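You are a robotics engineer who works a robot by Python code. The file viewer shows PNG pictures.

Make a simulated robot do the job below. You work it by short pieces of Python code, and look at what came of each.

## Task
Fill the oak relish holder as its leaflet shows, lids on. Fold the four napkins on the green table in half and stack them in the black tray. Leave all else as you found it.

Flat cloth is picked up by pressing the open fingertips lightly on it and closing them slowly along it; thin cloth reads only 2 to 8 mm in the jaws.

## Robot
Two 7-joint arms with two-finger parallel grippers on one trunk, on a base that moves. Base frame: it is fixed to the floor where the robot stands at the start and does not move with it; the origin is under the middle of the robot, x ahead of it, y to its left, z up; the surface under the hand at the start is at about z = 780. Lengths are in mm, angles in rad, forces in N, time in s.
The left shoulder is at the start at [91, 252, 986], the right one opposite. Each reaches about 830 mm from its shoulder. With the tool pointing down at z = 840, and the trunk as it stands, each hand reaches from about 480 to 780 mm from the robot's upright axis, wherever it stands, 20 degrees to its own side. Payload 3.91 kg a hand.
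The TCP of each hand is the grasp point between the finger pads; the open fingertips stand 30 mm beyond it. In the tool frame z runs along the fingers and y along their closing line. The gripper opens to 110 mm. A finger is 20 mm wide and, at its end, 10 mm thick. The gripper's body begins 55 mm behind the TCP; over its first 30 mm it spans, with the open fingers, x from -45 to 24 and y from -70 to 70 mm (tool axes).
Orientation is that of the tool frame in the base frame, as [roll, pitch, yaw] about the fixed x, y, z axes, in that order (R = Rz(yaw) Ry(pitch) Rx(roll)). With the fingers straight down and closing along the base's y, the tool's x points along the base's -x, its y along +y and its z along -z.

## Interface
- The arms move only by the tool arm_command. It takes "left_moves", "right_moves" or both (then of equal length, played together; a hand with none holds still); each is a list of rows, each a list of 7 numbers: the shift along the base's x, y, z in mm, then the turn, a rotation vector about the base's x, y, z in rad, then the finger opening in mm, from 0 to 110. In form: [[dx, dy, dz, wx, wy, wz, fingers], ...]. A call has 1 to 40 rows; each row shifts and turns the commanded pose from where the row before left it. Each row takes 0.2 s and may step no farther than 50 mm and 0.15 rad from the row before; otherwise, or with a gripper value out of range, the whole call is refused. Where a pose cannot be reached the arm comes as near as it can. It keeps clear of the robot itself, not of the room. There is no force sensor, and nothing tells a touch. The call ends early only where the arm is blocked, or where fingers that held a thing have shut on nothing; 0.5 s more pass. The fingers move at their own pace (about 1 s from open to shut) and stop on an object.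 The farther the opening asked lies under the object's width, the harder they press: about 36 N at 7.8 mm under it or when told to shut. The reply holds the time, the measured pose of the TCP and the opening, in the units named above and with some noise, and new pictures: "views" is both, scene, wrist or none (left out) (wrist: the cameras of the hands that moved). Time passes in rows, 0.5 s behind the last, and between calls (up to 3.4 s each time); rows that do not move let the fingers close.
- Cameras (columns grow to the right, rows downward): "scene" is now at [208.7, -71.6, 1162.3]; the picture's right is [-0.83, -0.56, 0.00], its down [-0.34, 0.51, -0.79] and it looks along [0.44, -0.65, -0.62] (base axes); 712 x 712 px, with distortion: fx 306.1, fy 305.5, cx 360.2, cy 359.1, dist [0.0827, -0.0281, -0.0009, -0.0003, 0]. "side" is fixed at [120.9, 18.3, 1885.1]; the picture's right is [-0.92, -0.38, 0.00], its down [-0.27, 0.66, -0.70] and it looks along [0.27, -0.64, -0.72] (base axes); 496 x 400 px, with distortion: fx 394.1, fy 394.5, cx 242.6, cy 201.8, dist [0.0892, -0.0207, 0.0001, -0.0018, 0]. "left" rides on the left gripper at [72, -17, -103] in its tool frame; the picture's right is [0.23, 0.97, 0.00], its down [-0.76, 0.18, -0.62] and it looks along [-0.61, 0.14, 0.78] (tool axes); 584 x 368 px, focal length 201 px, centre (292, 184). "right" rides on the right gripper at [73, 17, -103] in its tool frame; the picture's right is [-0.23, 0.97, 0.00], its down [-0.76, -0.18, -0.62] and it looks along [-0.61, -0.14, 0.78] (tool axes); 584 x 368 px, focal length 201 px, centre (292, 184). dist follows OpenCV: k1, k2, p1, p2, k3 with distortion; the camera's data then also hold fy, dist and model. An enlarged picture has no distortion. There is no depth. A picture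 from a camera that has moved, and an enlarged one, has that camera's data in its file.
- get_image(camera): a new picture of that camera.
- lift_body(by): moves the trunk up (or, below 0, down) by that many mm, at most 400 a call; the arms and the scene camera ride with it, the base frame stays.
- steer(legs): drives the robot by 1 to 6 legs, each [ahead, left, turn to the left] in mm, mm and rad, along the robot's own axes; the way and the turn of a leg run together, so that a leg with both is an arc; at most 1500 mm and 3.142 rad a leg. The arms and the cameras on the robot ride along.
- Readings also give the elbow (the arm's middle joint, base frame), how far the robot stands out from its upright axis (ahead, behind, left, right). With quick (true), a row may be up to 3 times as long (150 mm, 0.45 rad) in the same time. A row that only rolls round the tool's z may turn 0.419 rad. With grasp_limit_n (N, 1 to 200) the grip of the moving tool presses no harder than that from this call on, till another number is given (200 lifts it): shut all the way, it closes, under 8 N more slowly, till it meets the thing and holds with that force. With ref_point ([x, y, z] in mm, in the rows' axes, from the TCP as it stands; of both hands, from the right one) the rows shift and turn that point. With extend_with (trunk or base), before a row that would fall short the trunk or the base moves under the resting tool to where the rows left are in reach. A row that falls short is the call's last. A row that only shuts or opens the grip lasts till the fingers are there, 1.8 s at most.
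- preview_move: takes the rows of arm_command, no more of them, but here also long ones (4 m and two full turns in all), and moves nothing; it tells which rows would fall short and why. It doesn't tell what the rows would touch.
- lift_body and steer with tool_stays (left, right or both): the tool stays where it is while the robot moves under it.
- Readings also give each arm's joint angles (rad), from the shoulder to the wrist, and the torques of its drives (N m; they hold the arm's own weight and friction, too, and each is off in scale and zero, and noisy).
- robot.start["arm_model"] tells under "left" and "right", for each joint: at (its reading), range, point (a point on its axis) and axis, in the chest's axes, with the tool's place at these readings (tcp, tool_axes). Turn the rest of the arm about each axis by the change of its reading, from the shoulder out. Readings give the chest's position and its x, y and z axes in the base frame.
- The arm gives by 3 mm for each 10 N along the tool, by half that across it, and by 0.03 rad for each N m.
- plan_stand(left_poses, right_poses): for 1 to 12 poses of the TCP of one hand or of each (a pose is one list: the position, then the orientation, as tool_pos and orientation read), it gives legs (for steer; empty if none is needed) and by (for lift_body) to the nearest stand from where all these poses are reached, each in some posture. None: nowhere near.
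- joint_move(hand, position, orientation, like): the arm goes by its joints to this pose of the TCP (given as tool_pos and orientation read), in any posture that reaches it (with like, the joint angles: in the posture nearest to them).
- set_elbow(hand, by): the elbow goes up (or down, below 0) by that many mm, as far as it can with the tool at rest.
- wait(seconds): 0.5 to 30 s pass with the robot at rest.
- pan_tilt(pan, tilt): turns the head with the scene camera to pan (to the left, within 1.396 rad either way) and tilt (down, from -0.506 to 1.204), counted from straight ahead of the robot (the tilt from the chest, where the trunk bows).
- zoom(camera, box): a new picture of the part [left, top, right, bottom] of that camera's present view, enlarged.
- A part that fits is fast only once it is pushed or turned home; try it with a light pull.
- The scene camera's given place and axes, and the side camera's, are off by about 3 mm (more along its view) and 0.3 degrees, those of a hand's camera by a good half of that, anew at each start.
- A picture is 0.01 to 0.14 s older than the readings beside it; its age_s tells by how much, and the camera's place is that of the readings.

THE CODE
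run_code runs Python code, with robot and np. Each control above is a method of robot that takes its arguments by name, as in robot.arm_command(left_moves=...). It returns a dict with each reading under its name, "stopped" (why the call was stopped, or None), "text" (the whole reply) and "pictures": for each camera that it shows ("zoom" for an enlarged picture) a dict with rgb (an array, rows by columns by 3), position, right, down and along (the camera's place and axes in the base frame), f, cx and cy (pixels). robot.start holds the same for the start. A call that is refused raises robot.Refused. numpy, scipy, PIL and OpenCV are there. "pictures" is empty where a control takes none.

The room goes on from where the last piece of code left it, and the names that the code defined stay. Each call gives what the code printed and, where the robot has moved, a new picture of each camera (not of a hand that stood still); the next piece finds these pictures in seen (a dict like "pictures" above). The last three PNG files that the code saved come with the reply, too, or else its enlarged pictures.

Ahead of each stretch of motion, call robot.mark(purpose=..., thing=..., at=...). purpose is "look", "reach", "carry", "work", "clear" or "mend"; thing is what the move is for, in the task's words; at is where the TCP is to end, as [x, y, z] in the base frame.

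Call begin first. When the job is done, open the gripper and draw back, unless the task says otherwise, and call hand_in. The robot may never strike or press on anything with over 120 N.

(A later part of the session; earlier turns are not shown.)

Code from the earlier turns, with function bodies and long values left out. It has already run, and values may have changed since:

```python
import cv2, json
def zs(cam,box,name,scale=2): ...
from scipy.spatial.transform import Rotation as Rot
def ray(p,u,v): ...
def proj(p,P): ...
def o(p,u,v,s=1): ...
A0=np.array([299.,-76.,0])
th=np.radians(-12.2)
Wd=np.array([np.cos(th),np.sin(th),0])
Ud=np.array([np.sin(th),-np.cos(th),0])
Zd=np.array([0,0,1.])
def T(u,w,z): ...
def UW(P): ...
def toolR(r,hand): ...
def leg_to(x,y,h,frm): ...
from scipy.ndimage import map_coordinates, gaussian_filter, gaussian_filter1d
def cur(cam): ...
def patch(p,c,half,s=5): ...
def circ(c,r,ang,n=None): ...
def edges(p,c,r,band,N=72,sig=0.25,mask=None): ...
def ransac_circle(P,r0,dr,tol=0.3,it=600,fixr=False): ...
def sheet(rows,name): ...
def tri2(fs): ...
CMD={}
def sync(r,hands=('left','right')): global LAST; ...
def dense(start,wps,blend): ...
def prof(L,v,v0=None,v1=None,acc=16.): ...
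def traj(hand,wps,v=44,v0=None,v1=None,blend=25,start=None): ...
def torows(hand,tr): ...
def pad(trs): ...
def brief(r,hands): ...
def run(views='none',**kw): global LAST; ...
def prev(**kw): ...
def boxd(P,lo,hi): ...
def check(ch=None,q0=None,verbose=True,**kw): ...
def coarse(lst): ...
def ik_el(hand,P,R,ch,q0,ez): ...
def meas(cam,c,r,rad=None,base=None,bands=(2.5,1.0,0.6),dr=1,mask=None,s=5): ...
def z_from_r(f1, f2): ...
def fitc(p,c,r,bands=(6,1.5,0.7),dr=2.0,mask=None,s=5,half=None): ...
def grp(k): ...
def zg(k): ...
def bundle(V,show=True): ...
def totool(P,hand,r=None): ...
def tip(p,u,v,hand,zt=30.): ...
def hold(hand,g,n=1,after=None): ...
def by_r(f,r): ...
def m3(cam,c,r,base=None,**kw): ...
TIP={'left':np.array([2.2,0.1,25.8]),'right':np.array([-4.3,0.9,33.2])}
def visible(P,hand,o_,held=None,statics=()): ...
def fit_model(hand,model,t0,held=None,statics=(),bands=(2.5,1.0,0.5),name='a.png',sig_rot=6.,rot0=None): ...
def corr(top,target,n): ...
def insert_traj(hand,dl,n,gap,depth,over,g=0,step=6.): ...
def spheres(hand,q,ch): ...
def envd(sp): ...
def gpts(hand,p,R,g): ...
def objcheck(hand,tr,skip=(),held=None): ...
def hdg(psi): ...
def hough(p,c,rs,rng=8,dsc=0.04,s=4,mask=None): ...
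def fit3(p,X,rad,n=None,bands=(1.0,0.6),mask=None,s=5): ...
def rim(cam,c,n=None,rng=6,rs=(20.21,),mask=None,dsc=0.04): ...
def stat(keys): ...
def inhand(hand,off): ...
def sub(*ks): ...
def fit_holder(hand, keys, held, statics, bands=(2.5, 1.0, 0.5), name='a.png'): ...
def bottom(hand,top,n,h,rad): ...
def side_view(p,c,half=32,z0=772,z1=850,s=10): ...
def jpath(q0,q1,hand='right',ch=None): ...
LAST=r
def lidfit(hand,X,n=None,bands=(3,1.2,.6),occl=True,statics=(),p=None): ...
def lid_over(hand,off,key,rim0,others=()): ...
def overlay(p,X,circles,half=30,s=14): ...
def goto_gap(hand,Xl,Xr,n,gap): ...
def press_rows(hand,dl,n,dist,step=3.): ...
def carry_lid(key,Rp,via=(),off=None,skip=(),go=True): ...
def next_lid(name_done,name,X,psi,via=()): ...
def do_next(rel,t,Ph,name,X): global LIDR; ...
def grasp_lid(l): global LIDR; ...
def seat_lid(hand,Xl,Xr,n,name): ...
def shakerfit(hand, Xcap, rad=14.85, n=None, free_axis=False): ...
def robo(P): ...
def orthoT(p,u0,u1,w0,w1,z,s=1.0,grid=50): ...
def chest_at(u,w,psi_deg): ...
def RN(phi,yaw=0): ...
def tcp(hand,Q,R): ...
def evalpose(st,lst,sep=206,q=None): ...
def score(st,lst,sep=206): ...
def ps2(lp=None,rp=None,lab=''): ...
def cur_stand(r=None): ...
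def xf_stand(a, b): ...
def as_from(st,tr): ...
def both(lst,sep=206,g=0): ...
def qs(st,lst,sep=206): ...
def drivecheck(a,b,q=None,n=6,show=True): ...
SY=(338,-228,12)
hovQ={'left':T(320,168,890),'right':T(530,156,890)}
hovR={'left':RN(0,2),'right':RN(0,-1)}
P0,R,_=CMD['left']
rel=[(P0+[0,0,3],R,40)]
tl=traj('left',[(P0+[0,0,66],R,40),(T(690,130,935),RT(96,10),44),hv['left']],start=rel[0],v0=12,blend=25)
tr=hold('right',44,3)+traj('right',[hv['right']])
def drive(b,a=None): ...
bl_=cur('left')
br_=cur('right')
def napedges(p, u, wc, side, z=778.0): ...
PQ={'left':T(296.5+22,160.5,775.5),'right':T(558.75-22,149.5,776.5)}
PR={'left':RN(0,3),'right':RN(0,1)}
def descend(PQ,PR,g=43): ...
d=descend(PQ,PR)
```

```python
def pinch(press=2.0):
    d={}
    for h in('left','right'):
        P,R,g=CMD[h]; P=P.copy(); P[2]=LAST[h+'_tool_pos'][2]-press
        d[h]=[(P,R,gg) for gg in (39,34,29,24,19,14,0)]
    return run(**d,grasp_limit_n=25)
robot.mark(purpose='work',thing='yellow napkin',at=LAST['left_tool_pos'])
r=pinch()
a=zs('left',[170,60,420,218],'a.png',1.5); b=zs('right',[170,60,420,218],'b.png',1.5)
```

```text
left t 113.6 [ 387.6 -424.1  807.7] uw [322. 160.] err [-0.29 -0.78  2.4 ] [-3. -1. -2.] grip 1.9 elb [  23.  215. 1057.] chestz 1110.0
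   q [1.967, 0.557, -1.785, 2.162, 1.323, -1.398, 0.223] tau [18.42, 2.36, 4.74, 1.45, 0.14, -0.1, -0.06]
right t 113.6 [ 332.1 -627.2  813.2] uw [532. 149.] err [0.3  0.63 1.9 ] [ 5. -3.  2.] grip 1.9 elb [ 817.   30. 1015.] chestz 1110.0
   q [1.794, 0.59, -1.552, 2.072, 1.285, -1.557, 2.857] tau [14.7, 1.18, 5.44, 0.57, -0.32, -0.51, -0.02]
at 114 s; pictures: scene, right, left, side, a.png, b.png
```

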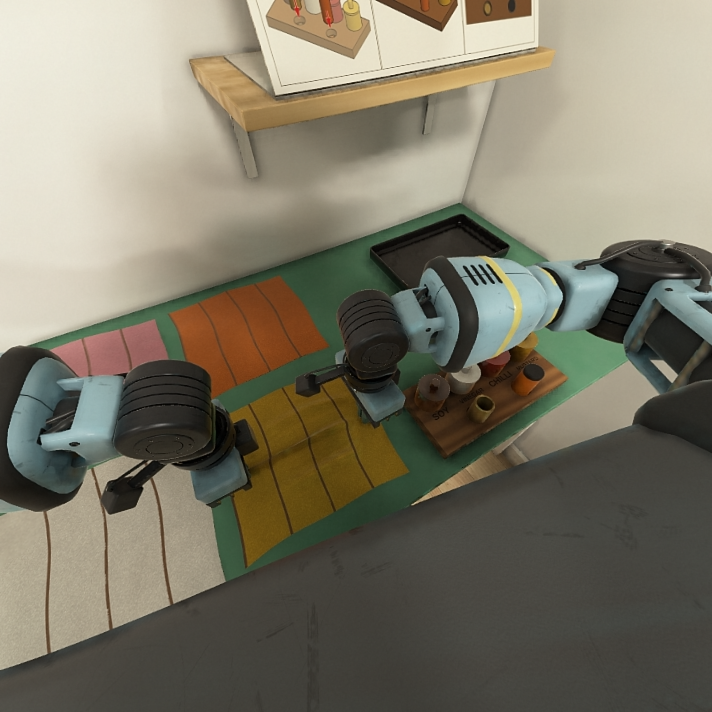

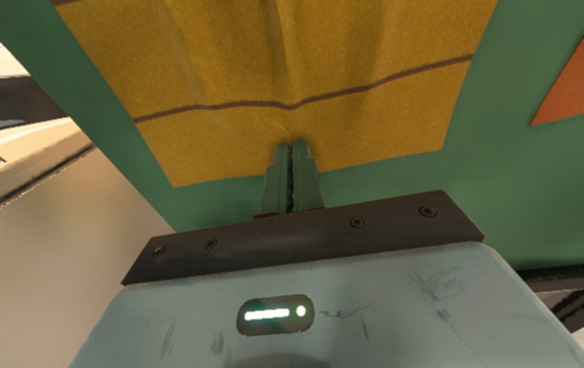

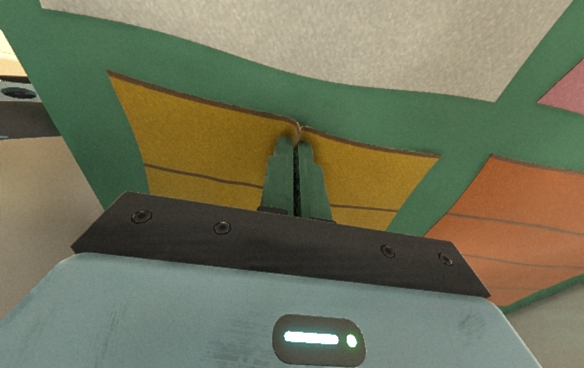

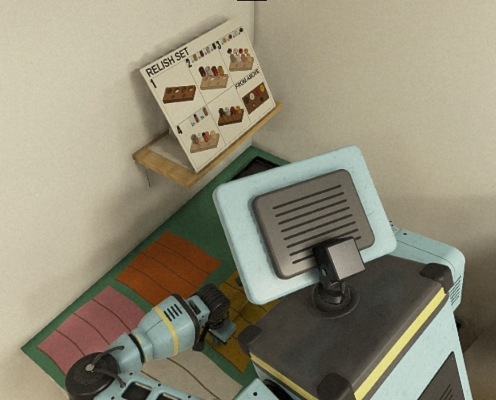

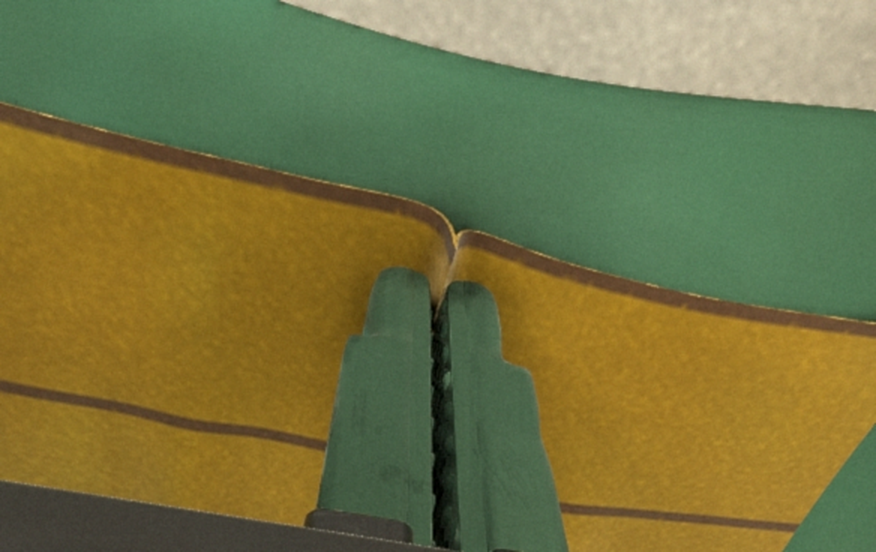

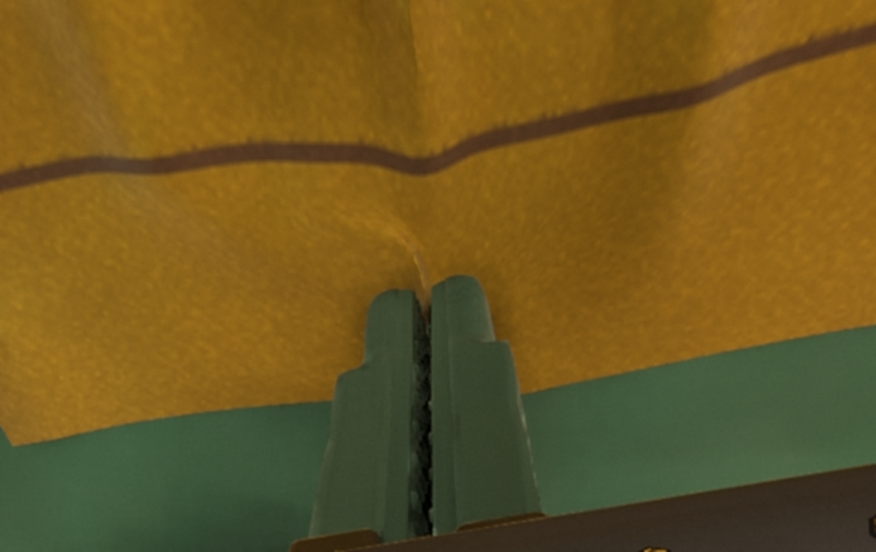

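```python
def tips(h,r=None): r=r or LAST; return np.array(r[h+'_tool_pos'])+toolR(r,h)@TIP[h]
def FR(yaw,phi): return Rot.from_rotvec(-Zd*np.radians(yaw)).as_matrix()@Rot.from_rotvec(Ud*np.radians(phi)).as_matrix()
def grab(slack=1.5):
    global NAP
    a,b=tips('left'),tips('right'); d=b-a; yaw=np.degrees(np.arctan2(-d@Wd,d@Ud)); F0=FR(yaw,0); c=(a+b)/2
    NAP=dict(c=c,F=F0,off={'left':F0.T@(a-c)+slack/2*Ud,'right':F0.T@(b-c)-slack/2*Ud},R={h:F0.T@CMD[h][1] for h in('left','right')}); print('yaw',round(yaw,1),'sep',round(np.linalg.norm(d),1),UW(c))
def napstate():
    F=CMD['left'][1]@NAP['R']['left'].T
    c=np.mean([CMD[h][0]+CMD[h][1]@TIP[h]-F@NAP['off'][h] for h in('left','right')],0); return c,F
def naprows(ct,g=0): return {h:[(c+F@NAP['off'][h]-F@NAP['R'][h]@TIP[h],F@NAP['R'][h],g) for c,F,_ in ct] for h in('left','right')}
def naptraj(wps,v=34,v0=8,v1=8,blend=20,start=None):
    c,F=start or napstate(); at,L=dense([c,F,0],[(q,FR(y,p),0) for q,y,p in wps],blend)
    return naprows([at(min(s,L)) for s in prof(L,v,v0,v1,acc=10.)])
grab(); c=NAP['c']; y0=2.9
d=naptraj([(c+[0,0,150],y0,0)],start=(c,NAP['F'])); check(**d); prev(**d)
robot.mark(purpose='work',thing='yellow napkin',at=d['left'][-1][0].tolist())
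r=run(**d)
```

```text
yaw 2.8 sep 216.8 [427.65 155.07 780.94]
clear {'arms': (54, 'flange', 'cam', 0)} ikerr {'left': np.float64(0.0), 'right': np.float64(0.1)}
   left [ 2.22  0.57 -1.55  2.2   1.72 -1.58  0.22] elbow [  18.  213. 1141.]
   right [ 2.24  0.59 -1.56  2.1   1.72 -1.59  2.89] elbow [ 819.   39. 1144.]
preview 8 rows: every row is in reach
left t 115.7 [ 387.6 -425.4  957.6] uw [323. 160.] err [ 0.04 -0.45 -0.09] [-0. -2.  1.] grip 1.9 elb [  18.  214. 1142.] chestz 1109.3
   q [2.234, 0.572, -1.553, 2.203, 1.721, -1.576, 0.22] tau [21.47, 1.69, 6.91, 0.02, 0.31, -0.27, -0.04]
right t 115.7 [ 332.7 -626.4  963.1] uw [531. 149.] err [ 0.43 -0.11 -0.08] [-0. -0.  3.] grip 1.9 elb [ 817.   46. 1101.] chestz 1109.3
   q [2.077, 0.576, -1.379, 2.103, 1.655, -1.735, 2.909] tau [15.31, -0.22, 6.92, -0.71, -0.11, -0.2, 0.01]
at 116 s; pictures: scene, right, left, side
```

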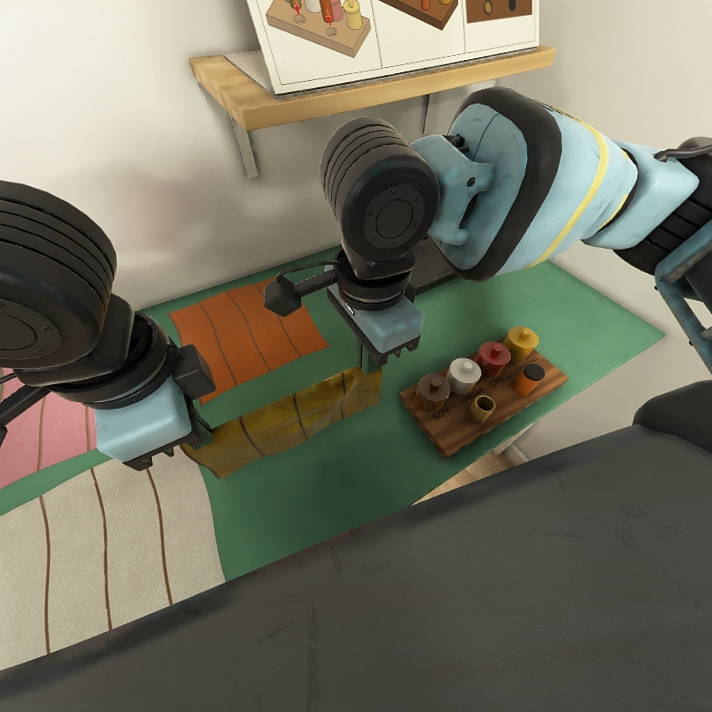

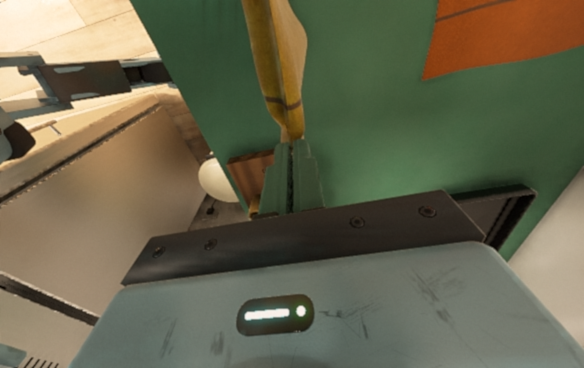

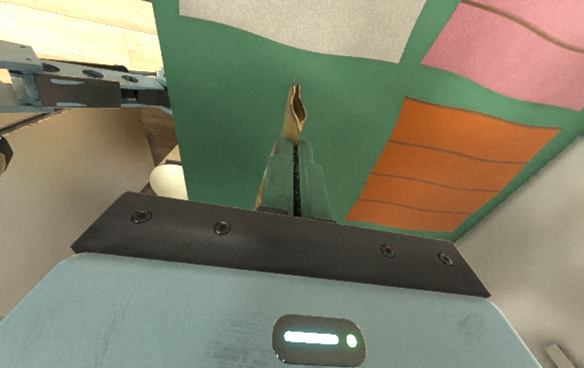

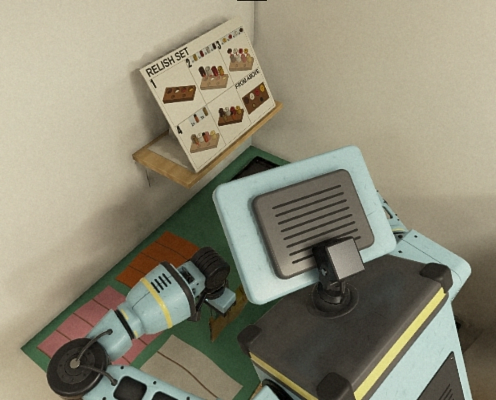

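```python
def elev(p,w,u0,u1,z0,z1,s=3,yaw=0,uc=0):
    jj,ii=np.meshgrid(np.arange(int((u1-u0)*s)),np.arange(int((z1-z0)*s))); uu=u0+jj/s
    P=A0+uu[...,None]*Ud+(w-(uu-uc)*np.tan(np.radians(yaw)))[...,None]*Wd+(z1-ii/s)[...,None]*Zd
    uv=proj(p,P.reshape(-1,3)).reshape(*ii.shape,2).astype(np.float32); im=cv2.remap(p['rgb'],uv[...,0],uv[...,1],cv2.INTER_CUBIC)
    for z in range(int(np.ceil(z0/20)*20),z1,20): cv2.line(im,(0,(z1-z)*s),(12,(z1-z)*s),(0,255,255),1); cv2.putText(im,str(z),(14,(z1-z)*s+4),0,.4,(0,255,255),1)
    return im
za=zs('scene',[170,330,400,500],'a.png',1.2); zb=zs('left',[230,60,360,160],'b.png',1.5)
STR=(458,-162,30)
# carry pose: napkin square to the robot, well ahead of it
def carry_pose(st,ahead=565,right=40,z=945): 
    return T(st[0],st[1],z)+ahead*hdg(st[2])+right*hdg(st[2]+90)
st=cur_stand(); cp=carry_pose(st); c,F=napstate()
dC=naptraj([(c+(cp-c)*.4,y0+(st[2]-y0)*.3,8),(cp,st[2],50)],v=36); q=check(**dC); prev(**dC); print(UW(cp),len(dC['left']))
drivecheck(st,STR,q)
Rz,tt=xf_stand(st,STR); start=(Rz@cp+tt,Rz@FR(st[2],50)); print(UW(start[0]))
UT=915
dA=naptraj([(T(880,400,942),8,62),(T(UT,480,925),0.5,66)],v=36,start=start)
q2=check(ch=chest_at(*STR),q0=q,**dA)
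```

```text
clear {'arms': (54, 'flange', 'cam', 0)} ikerr {'left': np.float64(0.0), 'right': np.float64(0.0)}
   left [ 2.26  0.45 -1.8   2.09  0.75 -1.48  0.19] elbow [  58.  222. 1145.]
   right [ 1.62  0.62 -1.09  2.22  0.48 -1.73  2.75] elbow [825.   9. 981.]
preview 12 rows: every row is in reach
[493.6 315.9 945. ] 12
drive [105.52 -87.79  -0.32] [[357.0, -215.0, 15.0], [376.0, -202.0, 18.0], [396.0, -191.0, 21.0], [416.0, -180.0, 24.0], [437.0, -170.0, 27.0], [458.0, -162.0, 30.0]] {('left', 'shelf'): (41, 'fore'), ('left', 'leaf'): (62, 'fore')}
[775.14 307.3  945.  ]
clear {('left', 'shelf'): (17, 'fore', 4), ('left', 'leaf'): (35, 'fore', 4), ('right', 'shelf'): (56, 'body', 7), ('right', 'rwall'): (63, 'fore', 3), 'arms': (54, 'flange', 'cam', 0)} ikerr {'left': np.float64(0.0), 'right': np.float64(0.0)}
   left [ 2.08 -0.16 -1.88  0.94  0.58 -1.49  0.24] elbow [ 508.  265. 1085.]
   right [ 1.74  0.45 -1.1   0.98  1.28 -0.49  1.38] elbow [ 964.  -29. 1006.]
at 117 s; pictures: scene, side, a.png, b.png
```

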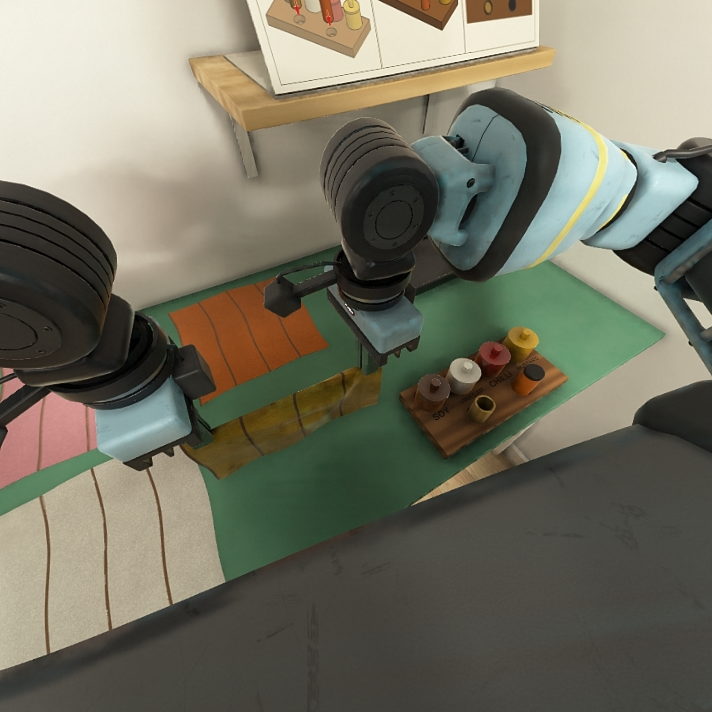

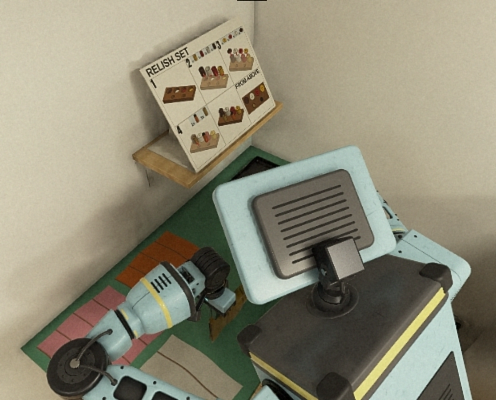

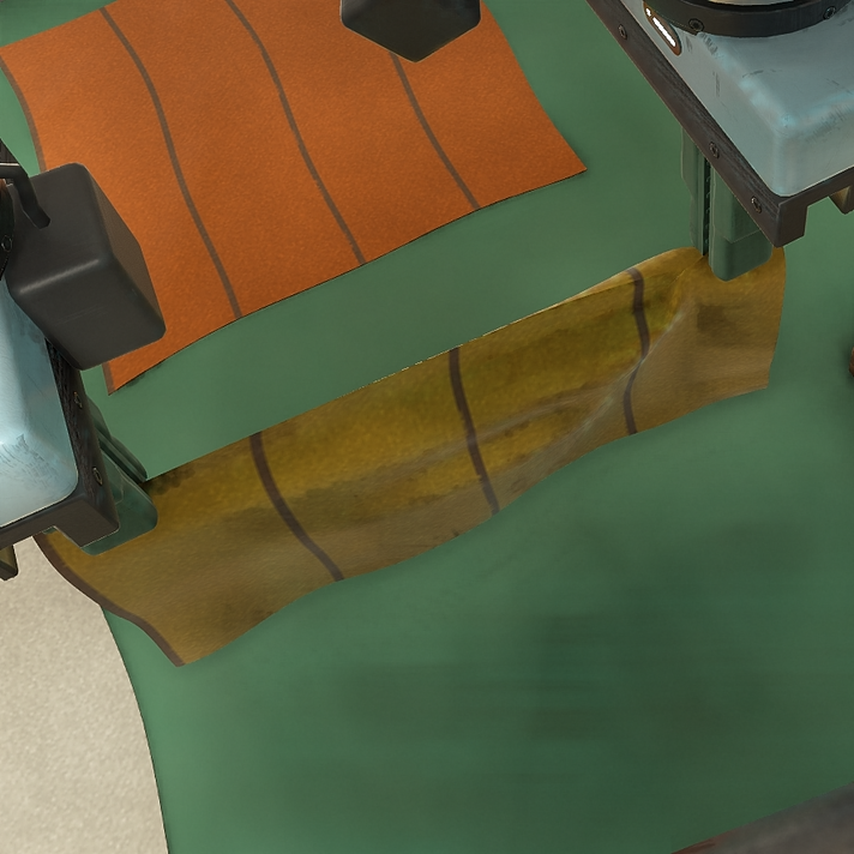

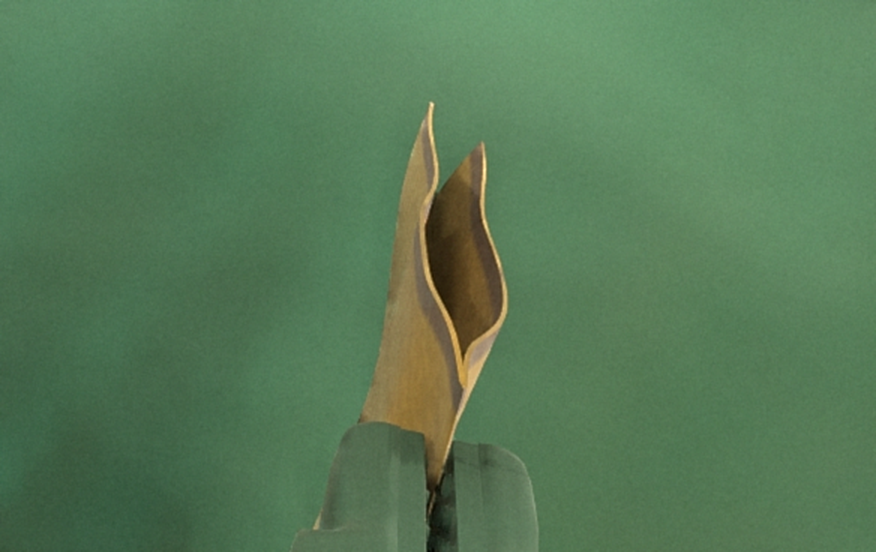

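```python
def onw(p,u,v,w):
    o_,d=ray(p,u,v); return UW(o_+d*(w-UW(o_)[1])/(d@Wd))
print(onw(*o(za,183,666,1.2),160),onw(*o(za,768,386,1.2),148),onw(*o(za,496,514,1.2),154),onw(*o(za,457,348,1.2),154))
for ah,zc_,ph in [(565,935,60),(580,932,66),(550,932,66)]:
    cp=carry_pose(st,ah,40,zc_); c,F=napstate()
    dC=naptraj([(c+(cp-c)*.4,y0+(st[2]-y0)*.3,10),(cp,st[2],ph)],v=36); q=check(**dC,verbose=True); prev(**dC)
    drivecheck(st,STR,q)
    start=(Rz@cp+tt,Rz@FR(st[2],ph))
    dA=naptraj([(T(885,400,930),8,68),(T(UT,480,920),0.5,68)],v=36,start=start)
    q2=check(ch=chest_at(*STR),q0=q,**dA)
```

```text
[299.49 160.   812.7 ] [550.04 148.   807.65] [424.04 154.   812.24] [431.06 154.   940.76]
clear {'arms': (54, 'flange', 'cam', 0)} ikerr {'left': np.float64(0.0), 'right': np.float64(0.0)}
   left [ 2.23  0.43 -1.9   2.15  0.5  -1.54  0.32] elbow [  65.  225. 1134.]
   right [ 1.49  0.64 -1.11  2.28  0.19 -1.66  2.75] elbow [824. -11. 949.]
preview 13 rows: every row is in reach
drive [105.52 -87.79  -0.32] [[357.0, -215.0, 15.0], [376.0, -202.0, 18.0], [396.0, -191.0, 21.0], [416.0, -180.0, 24.0], [437.0, -170.0, 27.0], [458.0, -162.0, 30.0]] {('left', 'shelf'): (51, 'fore')}
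clear {('left', 'shelf'): (20, 'fore', 4), ('left', 'leaf'): (44, 'fore', 4), ('right', 'shelf'): (68, 'body', 8), ('right', 'rwall'): (62, 'fore', 4), 'arms': (54, 'flange', 'cam', 0)} ikerr {'left': np.float64(0.0), 'right': np.float64(0.0)}
   left [ 2.04 -0.17 -1.86  0.94  0.51 -1.51  0.25] elbow [ 509.  263. 1075.]
   right [ 1.79  0.48 -1.28  0.98  1.39 -0.37  1.41] elbow [ 971.  -32. 1018.]
clear {'arms': (54, 'flange', 'cam', 0)} ikerr {'left': np.float64(0.0), 'right': np.float64(0.0)}
   left [ 2.21  0.41 -1.95  2.11  0.35 -1.55  0.36] elbow [  70.  226. 1124.]
   right [ 1.43  0.64 -1.12  2.24  0.03 -1.57  2.75] elbow [823. -20. 936.]
preview 14 rows: every row is in reach
drive [105.52 -87.79  -0.32] [[357.0, -215.0, 15.0], [376.0, -202.0, 18.0], [396.0, -191.0, 21.0], [416.0, -180.0, 24.0], [437.0, -170.0, 27.0], [458.0, -162.0, 30.0]] {('left', 'shelf'): (51, 'fore')}
clear {('left', 'shelf'): (21, 'fore', 3), ('left', 'leaf'): (47, 'fore', 4), ('right', 'shelf'): (68, 'body', 7), ('right', 'rwall'): (61, 'fore', 4), 'arms': (54, 'flange', 'cam', 0)} ikerr {'left': np.float64(0.0), 'right': np.float64(0.0)}
   left [ 2.03 -0.16 -1.85  0.94  0.5  -1.51  0.24] elbow [ 508.  264. 1073.]
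   right [ 1.81  0.48 -1.31  0.98  1.4  -0.35  1.42] elbow [ 972.  -32. 1021.]
clear {'arms': (54, 'flange', 'cam', 0)} ikerr {'left': np.float64(0.0), 'right': np.float64(0.0)}
   left [ 2.22  0.39 -1.97  2.21  0.36 -1.63  0.42] elbow [  75.  226. 1130.]
   right [ 1.39  0.64 -1.12  2.34 -0.   -1.64  2.75] elbow [823. -28. 926.]
preview 14 rows: every row is in reach
drive [105.52 -87.79  -0.32] [[357.0, -215.0, 15.0], [376.0, -202.0, 18.0], [396.0, -191.0, 21.0], [416.0, -180.0, 24.0], [437.0, -170.0, 27.0], [458.0, -162.0, 30.0]] {('left', 'shelf'): (59, 'fore')}
clear {('left', 'shelf'): (21, 'fore', 4), ('left', 'leaf'): (46, 'fore', 4), ('right', 'shelf'): (68, 'body', 8), ('right', 'rwall'): (62, 'upper', 4), 'arms': (54, 'flange', 'cam', 0)} ikerr {'left': np.float64(0.0), 'right': np.float64(0.0)}
   left [ 2.04 -0.17 -1.86  0.94  0.51 -1.51  0.25] elbow [ 509.  263. 1075.]
   right [ 1.8   0.48 -1.28  0.98  1.39 -0.36  1.41] elbow [ 971.  -32. 1018.]
at 117 s; pictures: scene, side
```

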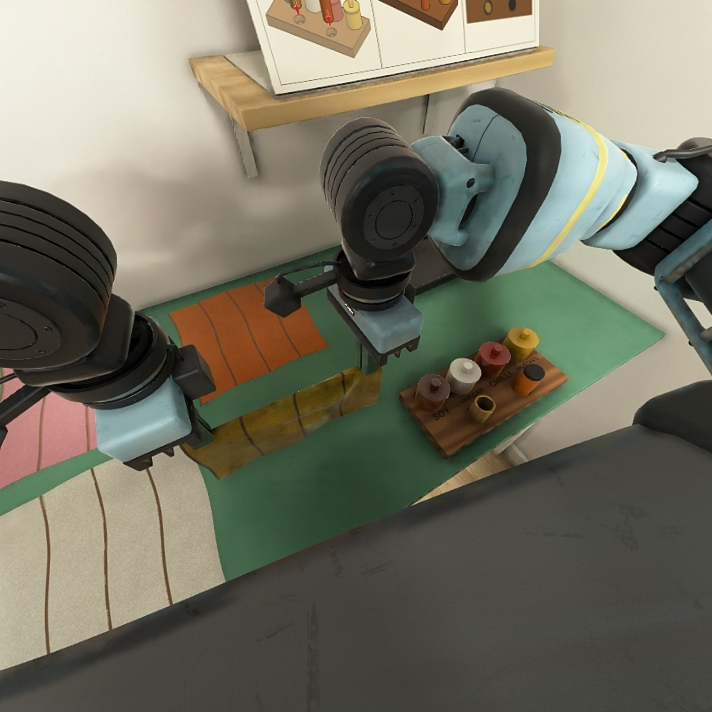

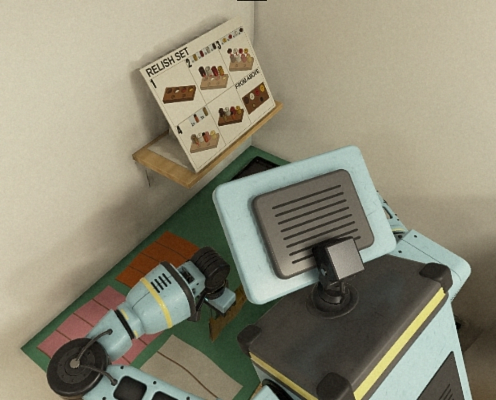

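```python
def carry_at(st,P=(845,330,938),yaw=14,phi=58):
    Rz,tt=xf_stand(STR,st); return Rz@T(*P)+tt,yaw+st[2]-STR[2],phi
for P,yaw in [((835,335,938),18),((860,330,938),12),((880,335,938),8)]:
    cp,cy,cph=carry_at(st,P,yaw); c,F=napstate()
    dC=naptraj([(c+(cp-c)*.4,y0+(cy-y0)*.4,12),(cp,cy,cph)],v=36); print('---',P,UW(cp),cy); q=check(**dC); prev(**dC)
    drivecheck(st,STR,q)
    dA=naptraj([(T(908,400,935),3,64),(T(UT,475,925),0.5,66)],v=36,start=(T(*P),FR(yaw,cph)))
    q2=check(ch=chest_at(*STR),q0=q,**dA)
```

```text
--- (835, 335, 938) [541.82 360.9  938.  ] -0.19306838401850968
clear {'arms': (54, 'flange', 'cam', 0)} ikerr {'left': np.float64(0.0), 'right': np.float64(0.0)}
   left [ 2.29  0.17 -1.92  1.85  0.72 -1.6   0.43] elbow [ 149.  222. 1154.]
   right [ 1.92  0.87 -1.5   2.04  0.52 -1.06  2.76] elbow [ 880.  -29. 1060.]
preview 13 rows: every row is in reach
drive [105.52 -87.79  -0.32] [[357.0, -215.0, 15.0], [376.0, -202.0, 18.0], [396.0, -191.0, 21.0], [416.0, -180.0, 24.0], [437.0, -170.0, 27.0], [458.0, -162.0, 30.0]] {('left', 'shelf'): (27, 'fore'), ('left', 'leaf'): (44, 'fore'), ('right', 'rwall'): (39, 'fore')}
clear {('left', 'shelf'): (23, 'fore', 1), ('left', 'leaf'): (40, 'fore', 1), ('right', 'shelf'): (60, 'body', 5), ('right', 'rwall'): (38, 'upper', 0), 'arms': (54, 'flange', 'cam', 0)} ikerr {'left': np.float64(0.0), 'right': np.float64(0.0)}
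   left [ 2.09 -0.17 -1.91  0.96  0.62 -1.5   0.27] elbow [ 509.  264. 1091.]
   right [ 1.98  0.51 -1.64  1.01  1.59 -0.26  1.5 ] elbow [ 981.  -32. 1063.]
--- (860, 330, 938) [567.13 363.95 938.  ] -6.19306838401851
clear {'arms': (54, 'flange', 'cam', 0)} ikerr {'left': np.float64(0.0), 'right': np.float64(0.0)}
   left [ 2.31  0.03 -1.93  1.71  0.83 -1.65  0.5 ] elbow [ 196.  212. 1161.]
   right [ 1.96  0.93 -1.54  1.95  0.64 -0.84  2.59] elbow [ 892.  -46. 1071.]
preview 13 rows: every row is in reach
drive [105.52 -87.79  -0.32] [[357.0, -215.0, 15.0], [376.0, -202.0, 18.0], [396.0, -191.0, 21.0], [416.0, -180.0, 24.0], [437.0, -170.0, 27.0], [458.0, -162.0, 30.0]] {('left', 'shelf'): (32, 'fore'), ('left', 'leaf'): (45, 'fore'), ('right', 'rwall'): (33, 'fore')}
clear {('left', 'shelf'): (31, 'upper', 0), ('left', 'leaf'): (45, 'fore', 0), ('right', 'shelf'): (60, 'body', 5), ('right', 'rwall'): (33, 'upper', 0), 'arms': (54, 'flange', 'cam', 0)} ikerr {'left': np.float64(0.0), 'right': np.float64(0.0)}
   left [ 2.1  -0.17 -1.92  0.96  0.63 -1.49  0.27] elbow [ 510.  263. 1092.]
   right [ 1.98  0.51 -1.65  1.01  1.59 -0.26  1.5 ] elbow [ 981.  -32. 1064.]
--- (880, 335, 938) [584.57 374.95 938.  ] -10.19306838401851
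clear {('right', 'shelf'): (60, 'body', 11), 'arms': (54, 'flange', 'cam', 0)} ikerr {'left': np.float64(0.0), 'right': np.float64(0.0)}
   left [ 2.31 -0.07 -1.95  1.58  0.89 -1.66  0.52] elbow [ 225.  202. 1161.]
   right [ 1.95  0.94 -1.52  1.84  0.78 -0.71  2.39] elbow [ 893.  -48. 1070.]
preview 14 rows: every row is in reach
drive [105.52 -87.79  -0.32] [[357.0, -215.0, 15.0], [376.0, -202.0, 18.0], [396.0, -191.0, 21.0], [416.0, -180.0, 24.0], [437.0, -170.0, 27.0], [458.0, -162.0, 30.0]] {('left', 'shelf'): (38, 'fore'), ('left', 'leaf'): (51, 'fore'), ('right', 'shelf'): (63, 'body'), ('right', 'rwall'): (33, 'fore')}
clear {('left', 'shelf'): (39, 'upper', 0), ('left', 'leaf'): (51, 'upper', 0), ('right', 'shelf'): (60, 'body', 5), ('right', 'rwall'): (33, 'upper', 0), 'arms': (54, 'flange', 'cam', 0)} ikerr {'left': np.float64(0.0), 'right': np.float64(0.0)}
   left [ 2.1  -0.17 -1.92  0.96  0.63 -1.49  0.27] elbow [ 510.  263. 1092.]
   right [ 1.95  0.51 -1.57  1.01  1.54 -0.29  1.5 ] elbow [ 981.  -33. 1056.]
at 117 s; pictures: scene, side
```

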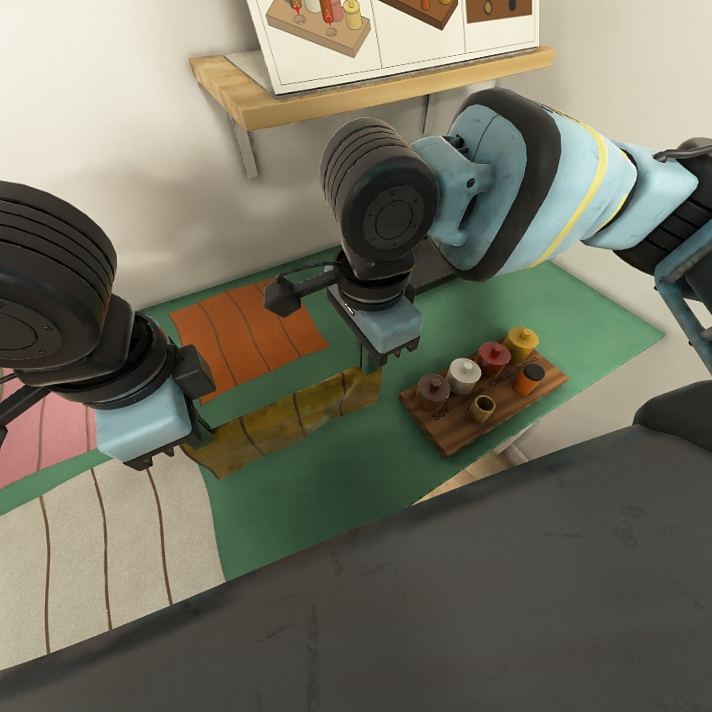

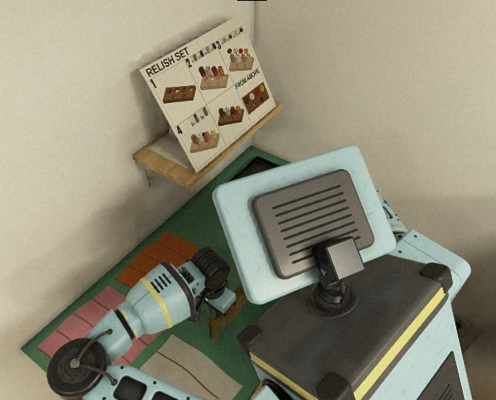

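```python
CARRY=dict(P=(903,375,938),yaw=2,phi=60)
cp,cy,cph=carry_at(st,**CARRY); c,F=napstate()
dC=naptraj([(c+(cp-c)*.35-15*Ud,y0+(cy-y0)*.35,12),(cp,cy,cph)],v=36); print(UW(cp),cy); q=check(**dC); prev(**dC); drivecheck(st,STR,q)
robot.mark(purpose='carry',thing='yellow napkin',at=tcp('left',T(807,392,795),RN(30)).tolist())
r=run(**dC)
drivecheck(cur_stand(),STR)
```

```text
[593.93 420.13 938.  ] -16.19306838401851
clear {('left', 'shelf'): (62, 'body', 11), ('right', 'shelf'): (35, 'body', 10), ('right', 'leaf'): (61, 'body', 10), 'arms': (54, 'flange', 'cam', 0)} ikerr {'left': np.float64(0.0), 'right': np.float64(0.0)}
   left [ 2.27 -0.16 -1.96  1.33  0.89 -1.65  0.47] elbow [ 253.  193. 1146.]
   right [ 1.94  0.83 -1.5   1.56  1.06 -0.53  2.02] elbow [ 873.  -18. 1064.]
preview 14 rows: every row is in reach
drive [105.52 -87.79  -0.32] [[357.0, -215.0, 15.0], [376.0, -202.0, 18.0], [396.0, -191.0, 21.0], [416.0, -180.0, 24.0], [437.0, -170.0, 27.0], [458.0, -162.0, 30.0]] {('left', 'shelf'): (50, 'fore'), ('left', 'leaf'): (58, 'upper'), ('right', 'shelf'): (40, 'body'), ('right', 'leaf'): (66, 'body'), ('right', 'rwall'): (42, 'upper')}
left t 120.0 [ 553.4 -641.8  951.6] uw [499. 368.] err [-0.22 -0.06  0.31] [-3. -1.  3.] grip 2.2 elb [ 253.  193. 1145.] chestz 1110.4
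   q [2.26, -0.154, -1.957, 1.33, 0.88, -1.658, 0.466] tau [26.69, 4.07, 5.83, -0.74, -0.46, -0.33, 0.0]
right t 120.0 [ 563.3 -850.6  953. ] uw [701. 422.] err [ 0.35 -0.21 -0.22] [-5.  1.  4.] grip 2.2 elb [ 869.  -19. 1037.] chestz 1110.4
   q [1.803, 0.81, -1.3, 1.553, 1.042, -0.616, 1.916] tau [17.97, 1.62, 8.86, 1.31, -0.36, 0.81, 0.01]
drive [105.52 -87.79  -0.32] [[357.0, -215.0, 15.0], [376.0, -202.0, 18.0], [396.0, -191.0, 21.0], [416.0, -180.0, 24.0], [437.0, -170.0, 27.0], [458.0, -162.0, 30.0]] {('left', 'shelf'): (49, 'upper'), ('left', 'leaf'): (58, 'fore'), ('right', 'shelf'): (41, 'body'), ('right', 'leaf'): (68, 'body'), ('right', 'rwall'): (47, 'fore')}
at 120 s; pictures: scene, right, left, side
```

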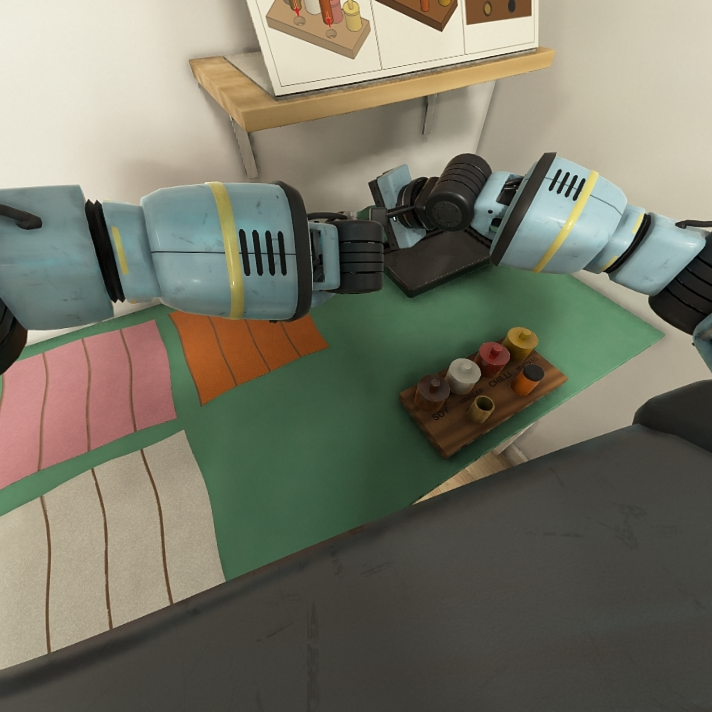

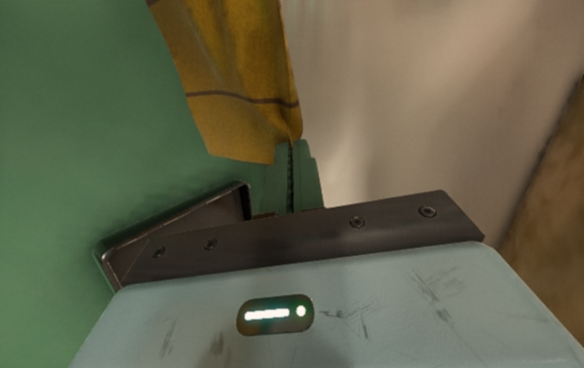

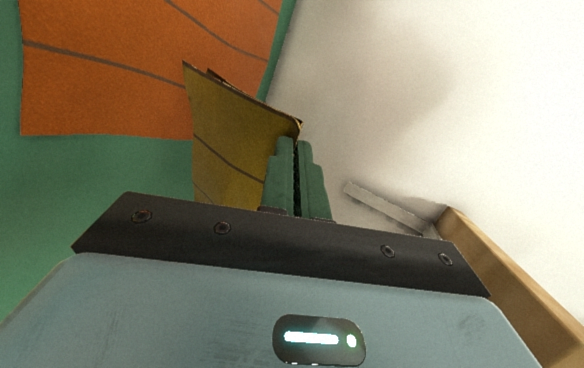

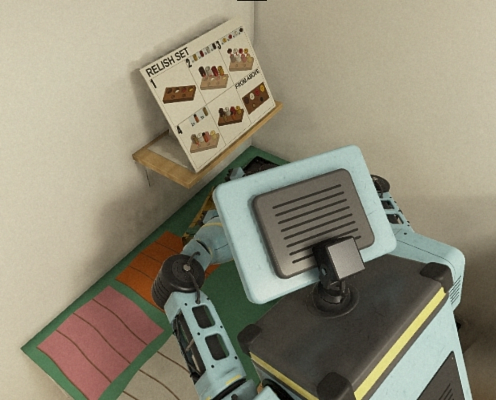

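```python
r=drive(STR)
for h in('left','right'): print(h,UW(tips(h)))
bl_=cur('left'); br_=cur('right')
sheet([[orthoT(bl_,700,1000,300,600,803,2,grid=25),orthoT(br_,850,1150,300,600,803,2,grid=25)]],'a.png')
```

```text
stand [ 459.6 -164.    30.1] None
left t 122.8 [ 479.8 -929.1  951.4] uw [796. 357.] err [0. 0. 0.] [0. 0. 0.] grip 2.2 elb [ 507.  266. 1144.] chestz 1110.4
   q [2.26, -0.154, -1.957, 1.328, 0.88, -1.656, 0.464] tau [25.95, 3.8, 6.08, -0.82, -0.42, -0.35, -0.03]
right t 122.8 [  424.  -1130.5   954. ] uw [1004.  345.] err [0. 0. 0.] [0. 0. 0.] grip 2.2 elb [1027. -127. 1037.] chestz 1110.4
   q [1.801, 0.81, -1.299, 1.553, 1.042, -0.613, 1.92] tau [18.69, 2.12, 8.6, 1.12, -0.37, 0.69, 0.04]
left [794.19 379.43 938.55]
right [1009.47  374.16  938.35]
at 123 s; pictures: scene, right, left, side, a.png
```

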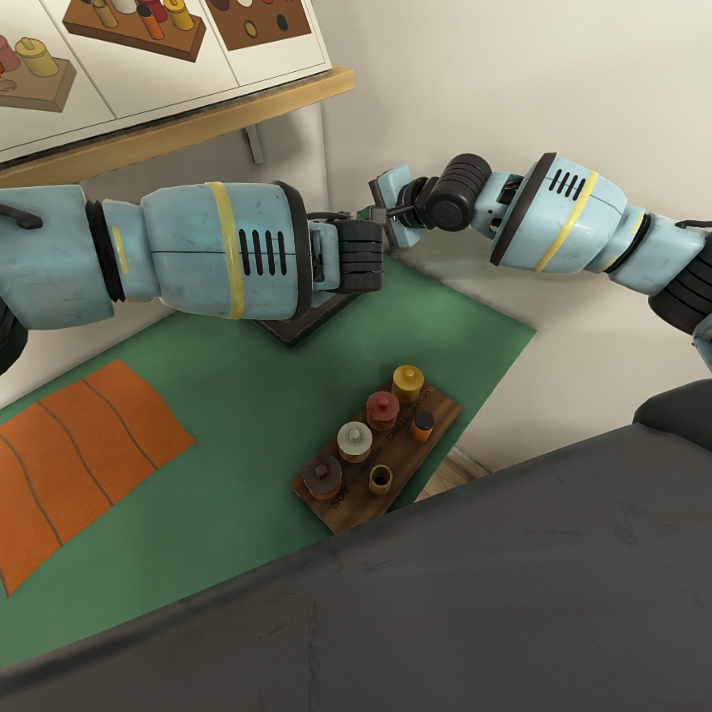

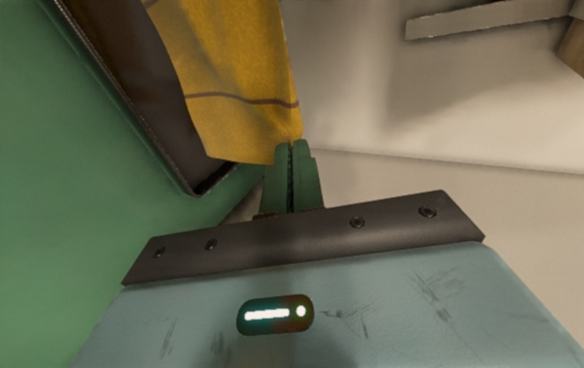

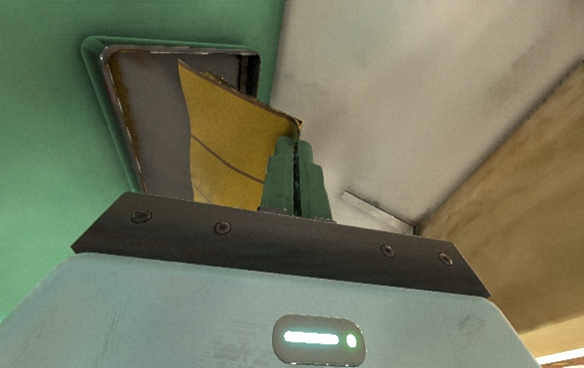

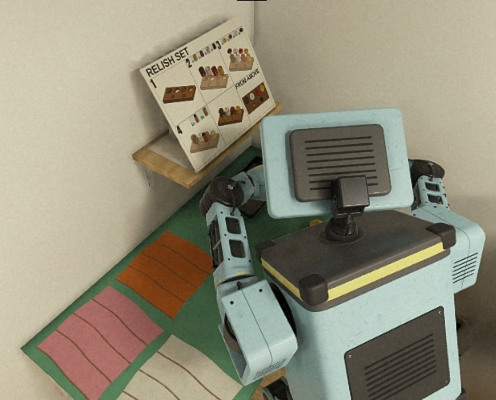

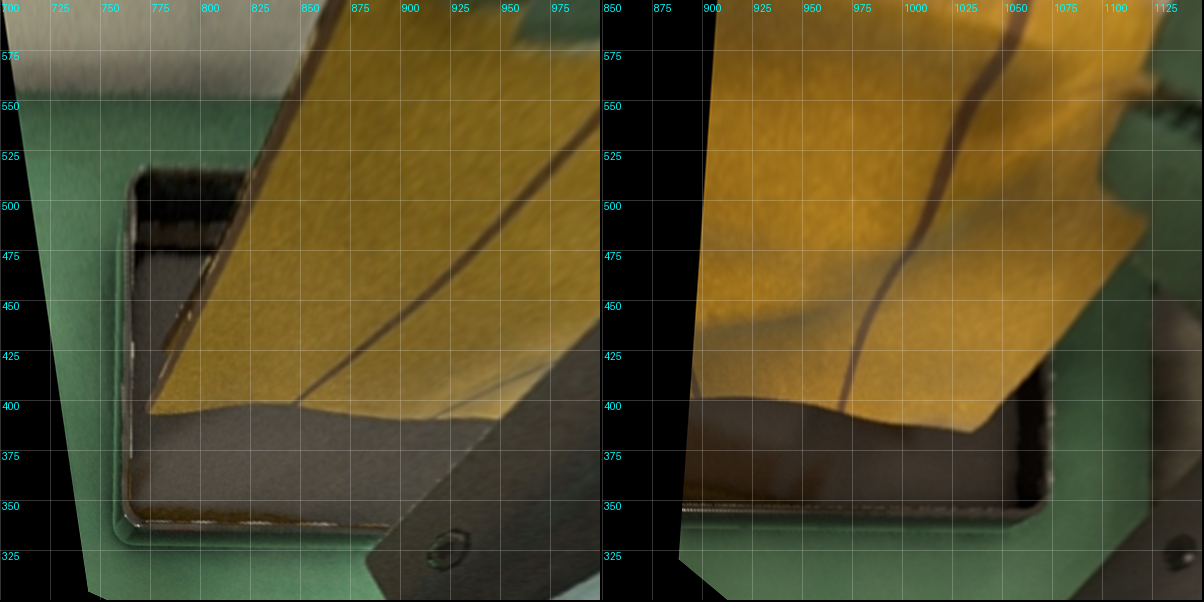

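```python
def resync_nap(widen=0):
    for h,sg in(('left',-1),('right',1)): NAP['off'][h]=NAP['off'][h]+sg*widen/2*Ud
UT=918; YT=-1.7
resync_nap(3)
dA=naptraj([(T(916,450,936),-0.5,64),(T(UT,497,918),YT,64)],v=30); q=check(**dA); prev(**dA)
r=run(**dA)
for h in('left','right'): print(h,UW(tips(h)))
a=zs('left',[60,0,360,190],'a.png',1.8); b=zs('right',[100,0,400,220],'b.png',1.8)
```

```text
clear {('left', 'shelf'): (46, 'upper', 0), ('left', 'leaf'): (55, 'fore', 0), ('right', 'shelf'): (51, 'body', 3), ('right', 'rwall'): (47, 'fore', 0), 'arms': (57, 'flange', 'cam', 0)} ikerr {'left': np.float64(0.0), 'right': np.float64(0.0)}
   left [ 2.04 -0.19 -1.83  0.83  0.58 -1.47  0.19] elbow [ 517.  259. 1076.]
   right [ 1.81  0.34 -1.17  0.74  1.57 -0.51  1.09] elbow [ 945.    3. 1024.]
preview 7 rows: every row is in reach
left t 125.3 [ 585.7 -969.9  929.1] uw [813. 469.] err [-0.87 -1.14 -0.53] [-2.  2. -5.] grip 2.2 elb [ 523.  255. 1097.] chestz 1110.6
   q [2.121, -0.216, -2.019, 0.838, 0.768, -1.41, 0.269] tau [28.97, 2.91, 3.83, -1.59, -0.43, -0.55, -0.08]
right t 125.3 [  542.7 -1175.8   930.9] uw [1023.  471.] err [-0.03  0.24 -0.3 ] [ 3. -2. -0.] grip 2.2 elb [ 946.    3. 1024.] chestz 1110.6
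   q [1.813, 0.342, -1.173, 0.74, 1.585, -0.503, 1.086] tau [22.57, 1.97, 5.74, 1.59, 0.01, 1.09, 0.01]
left [810.39 492.29 917.85]
right [1026.79  501.04  917.31]
at 126 s; pictures: scene, right, left, side, a.png, b.png
```

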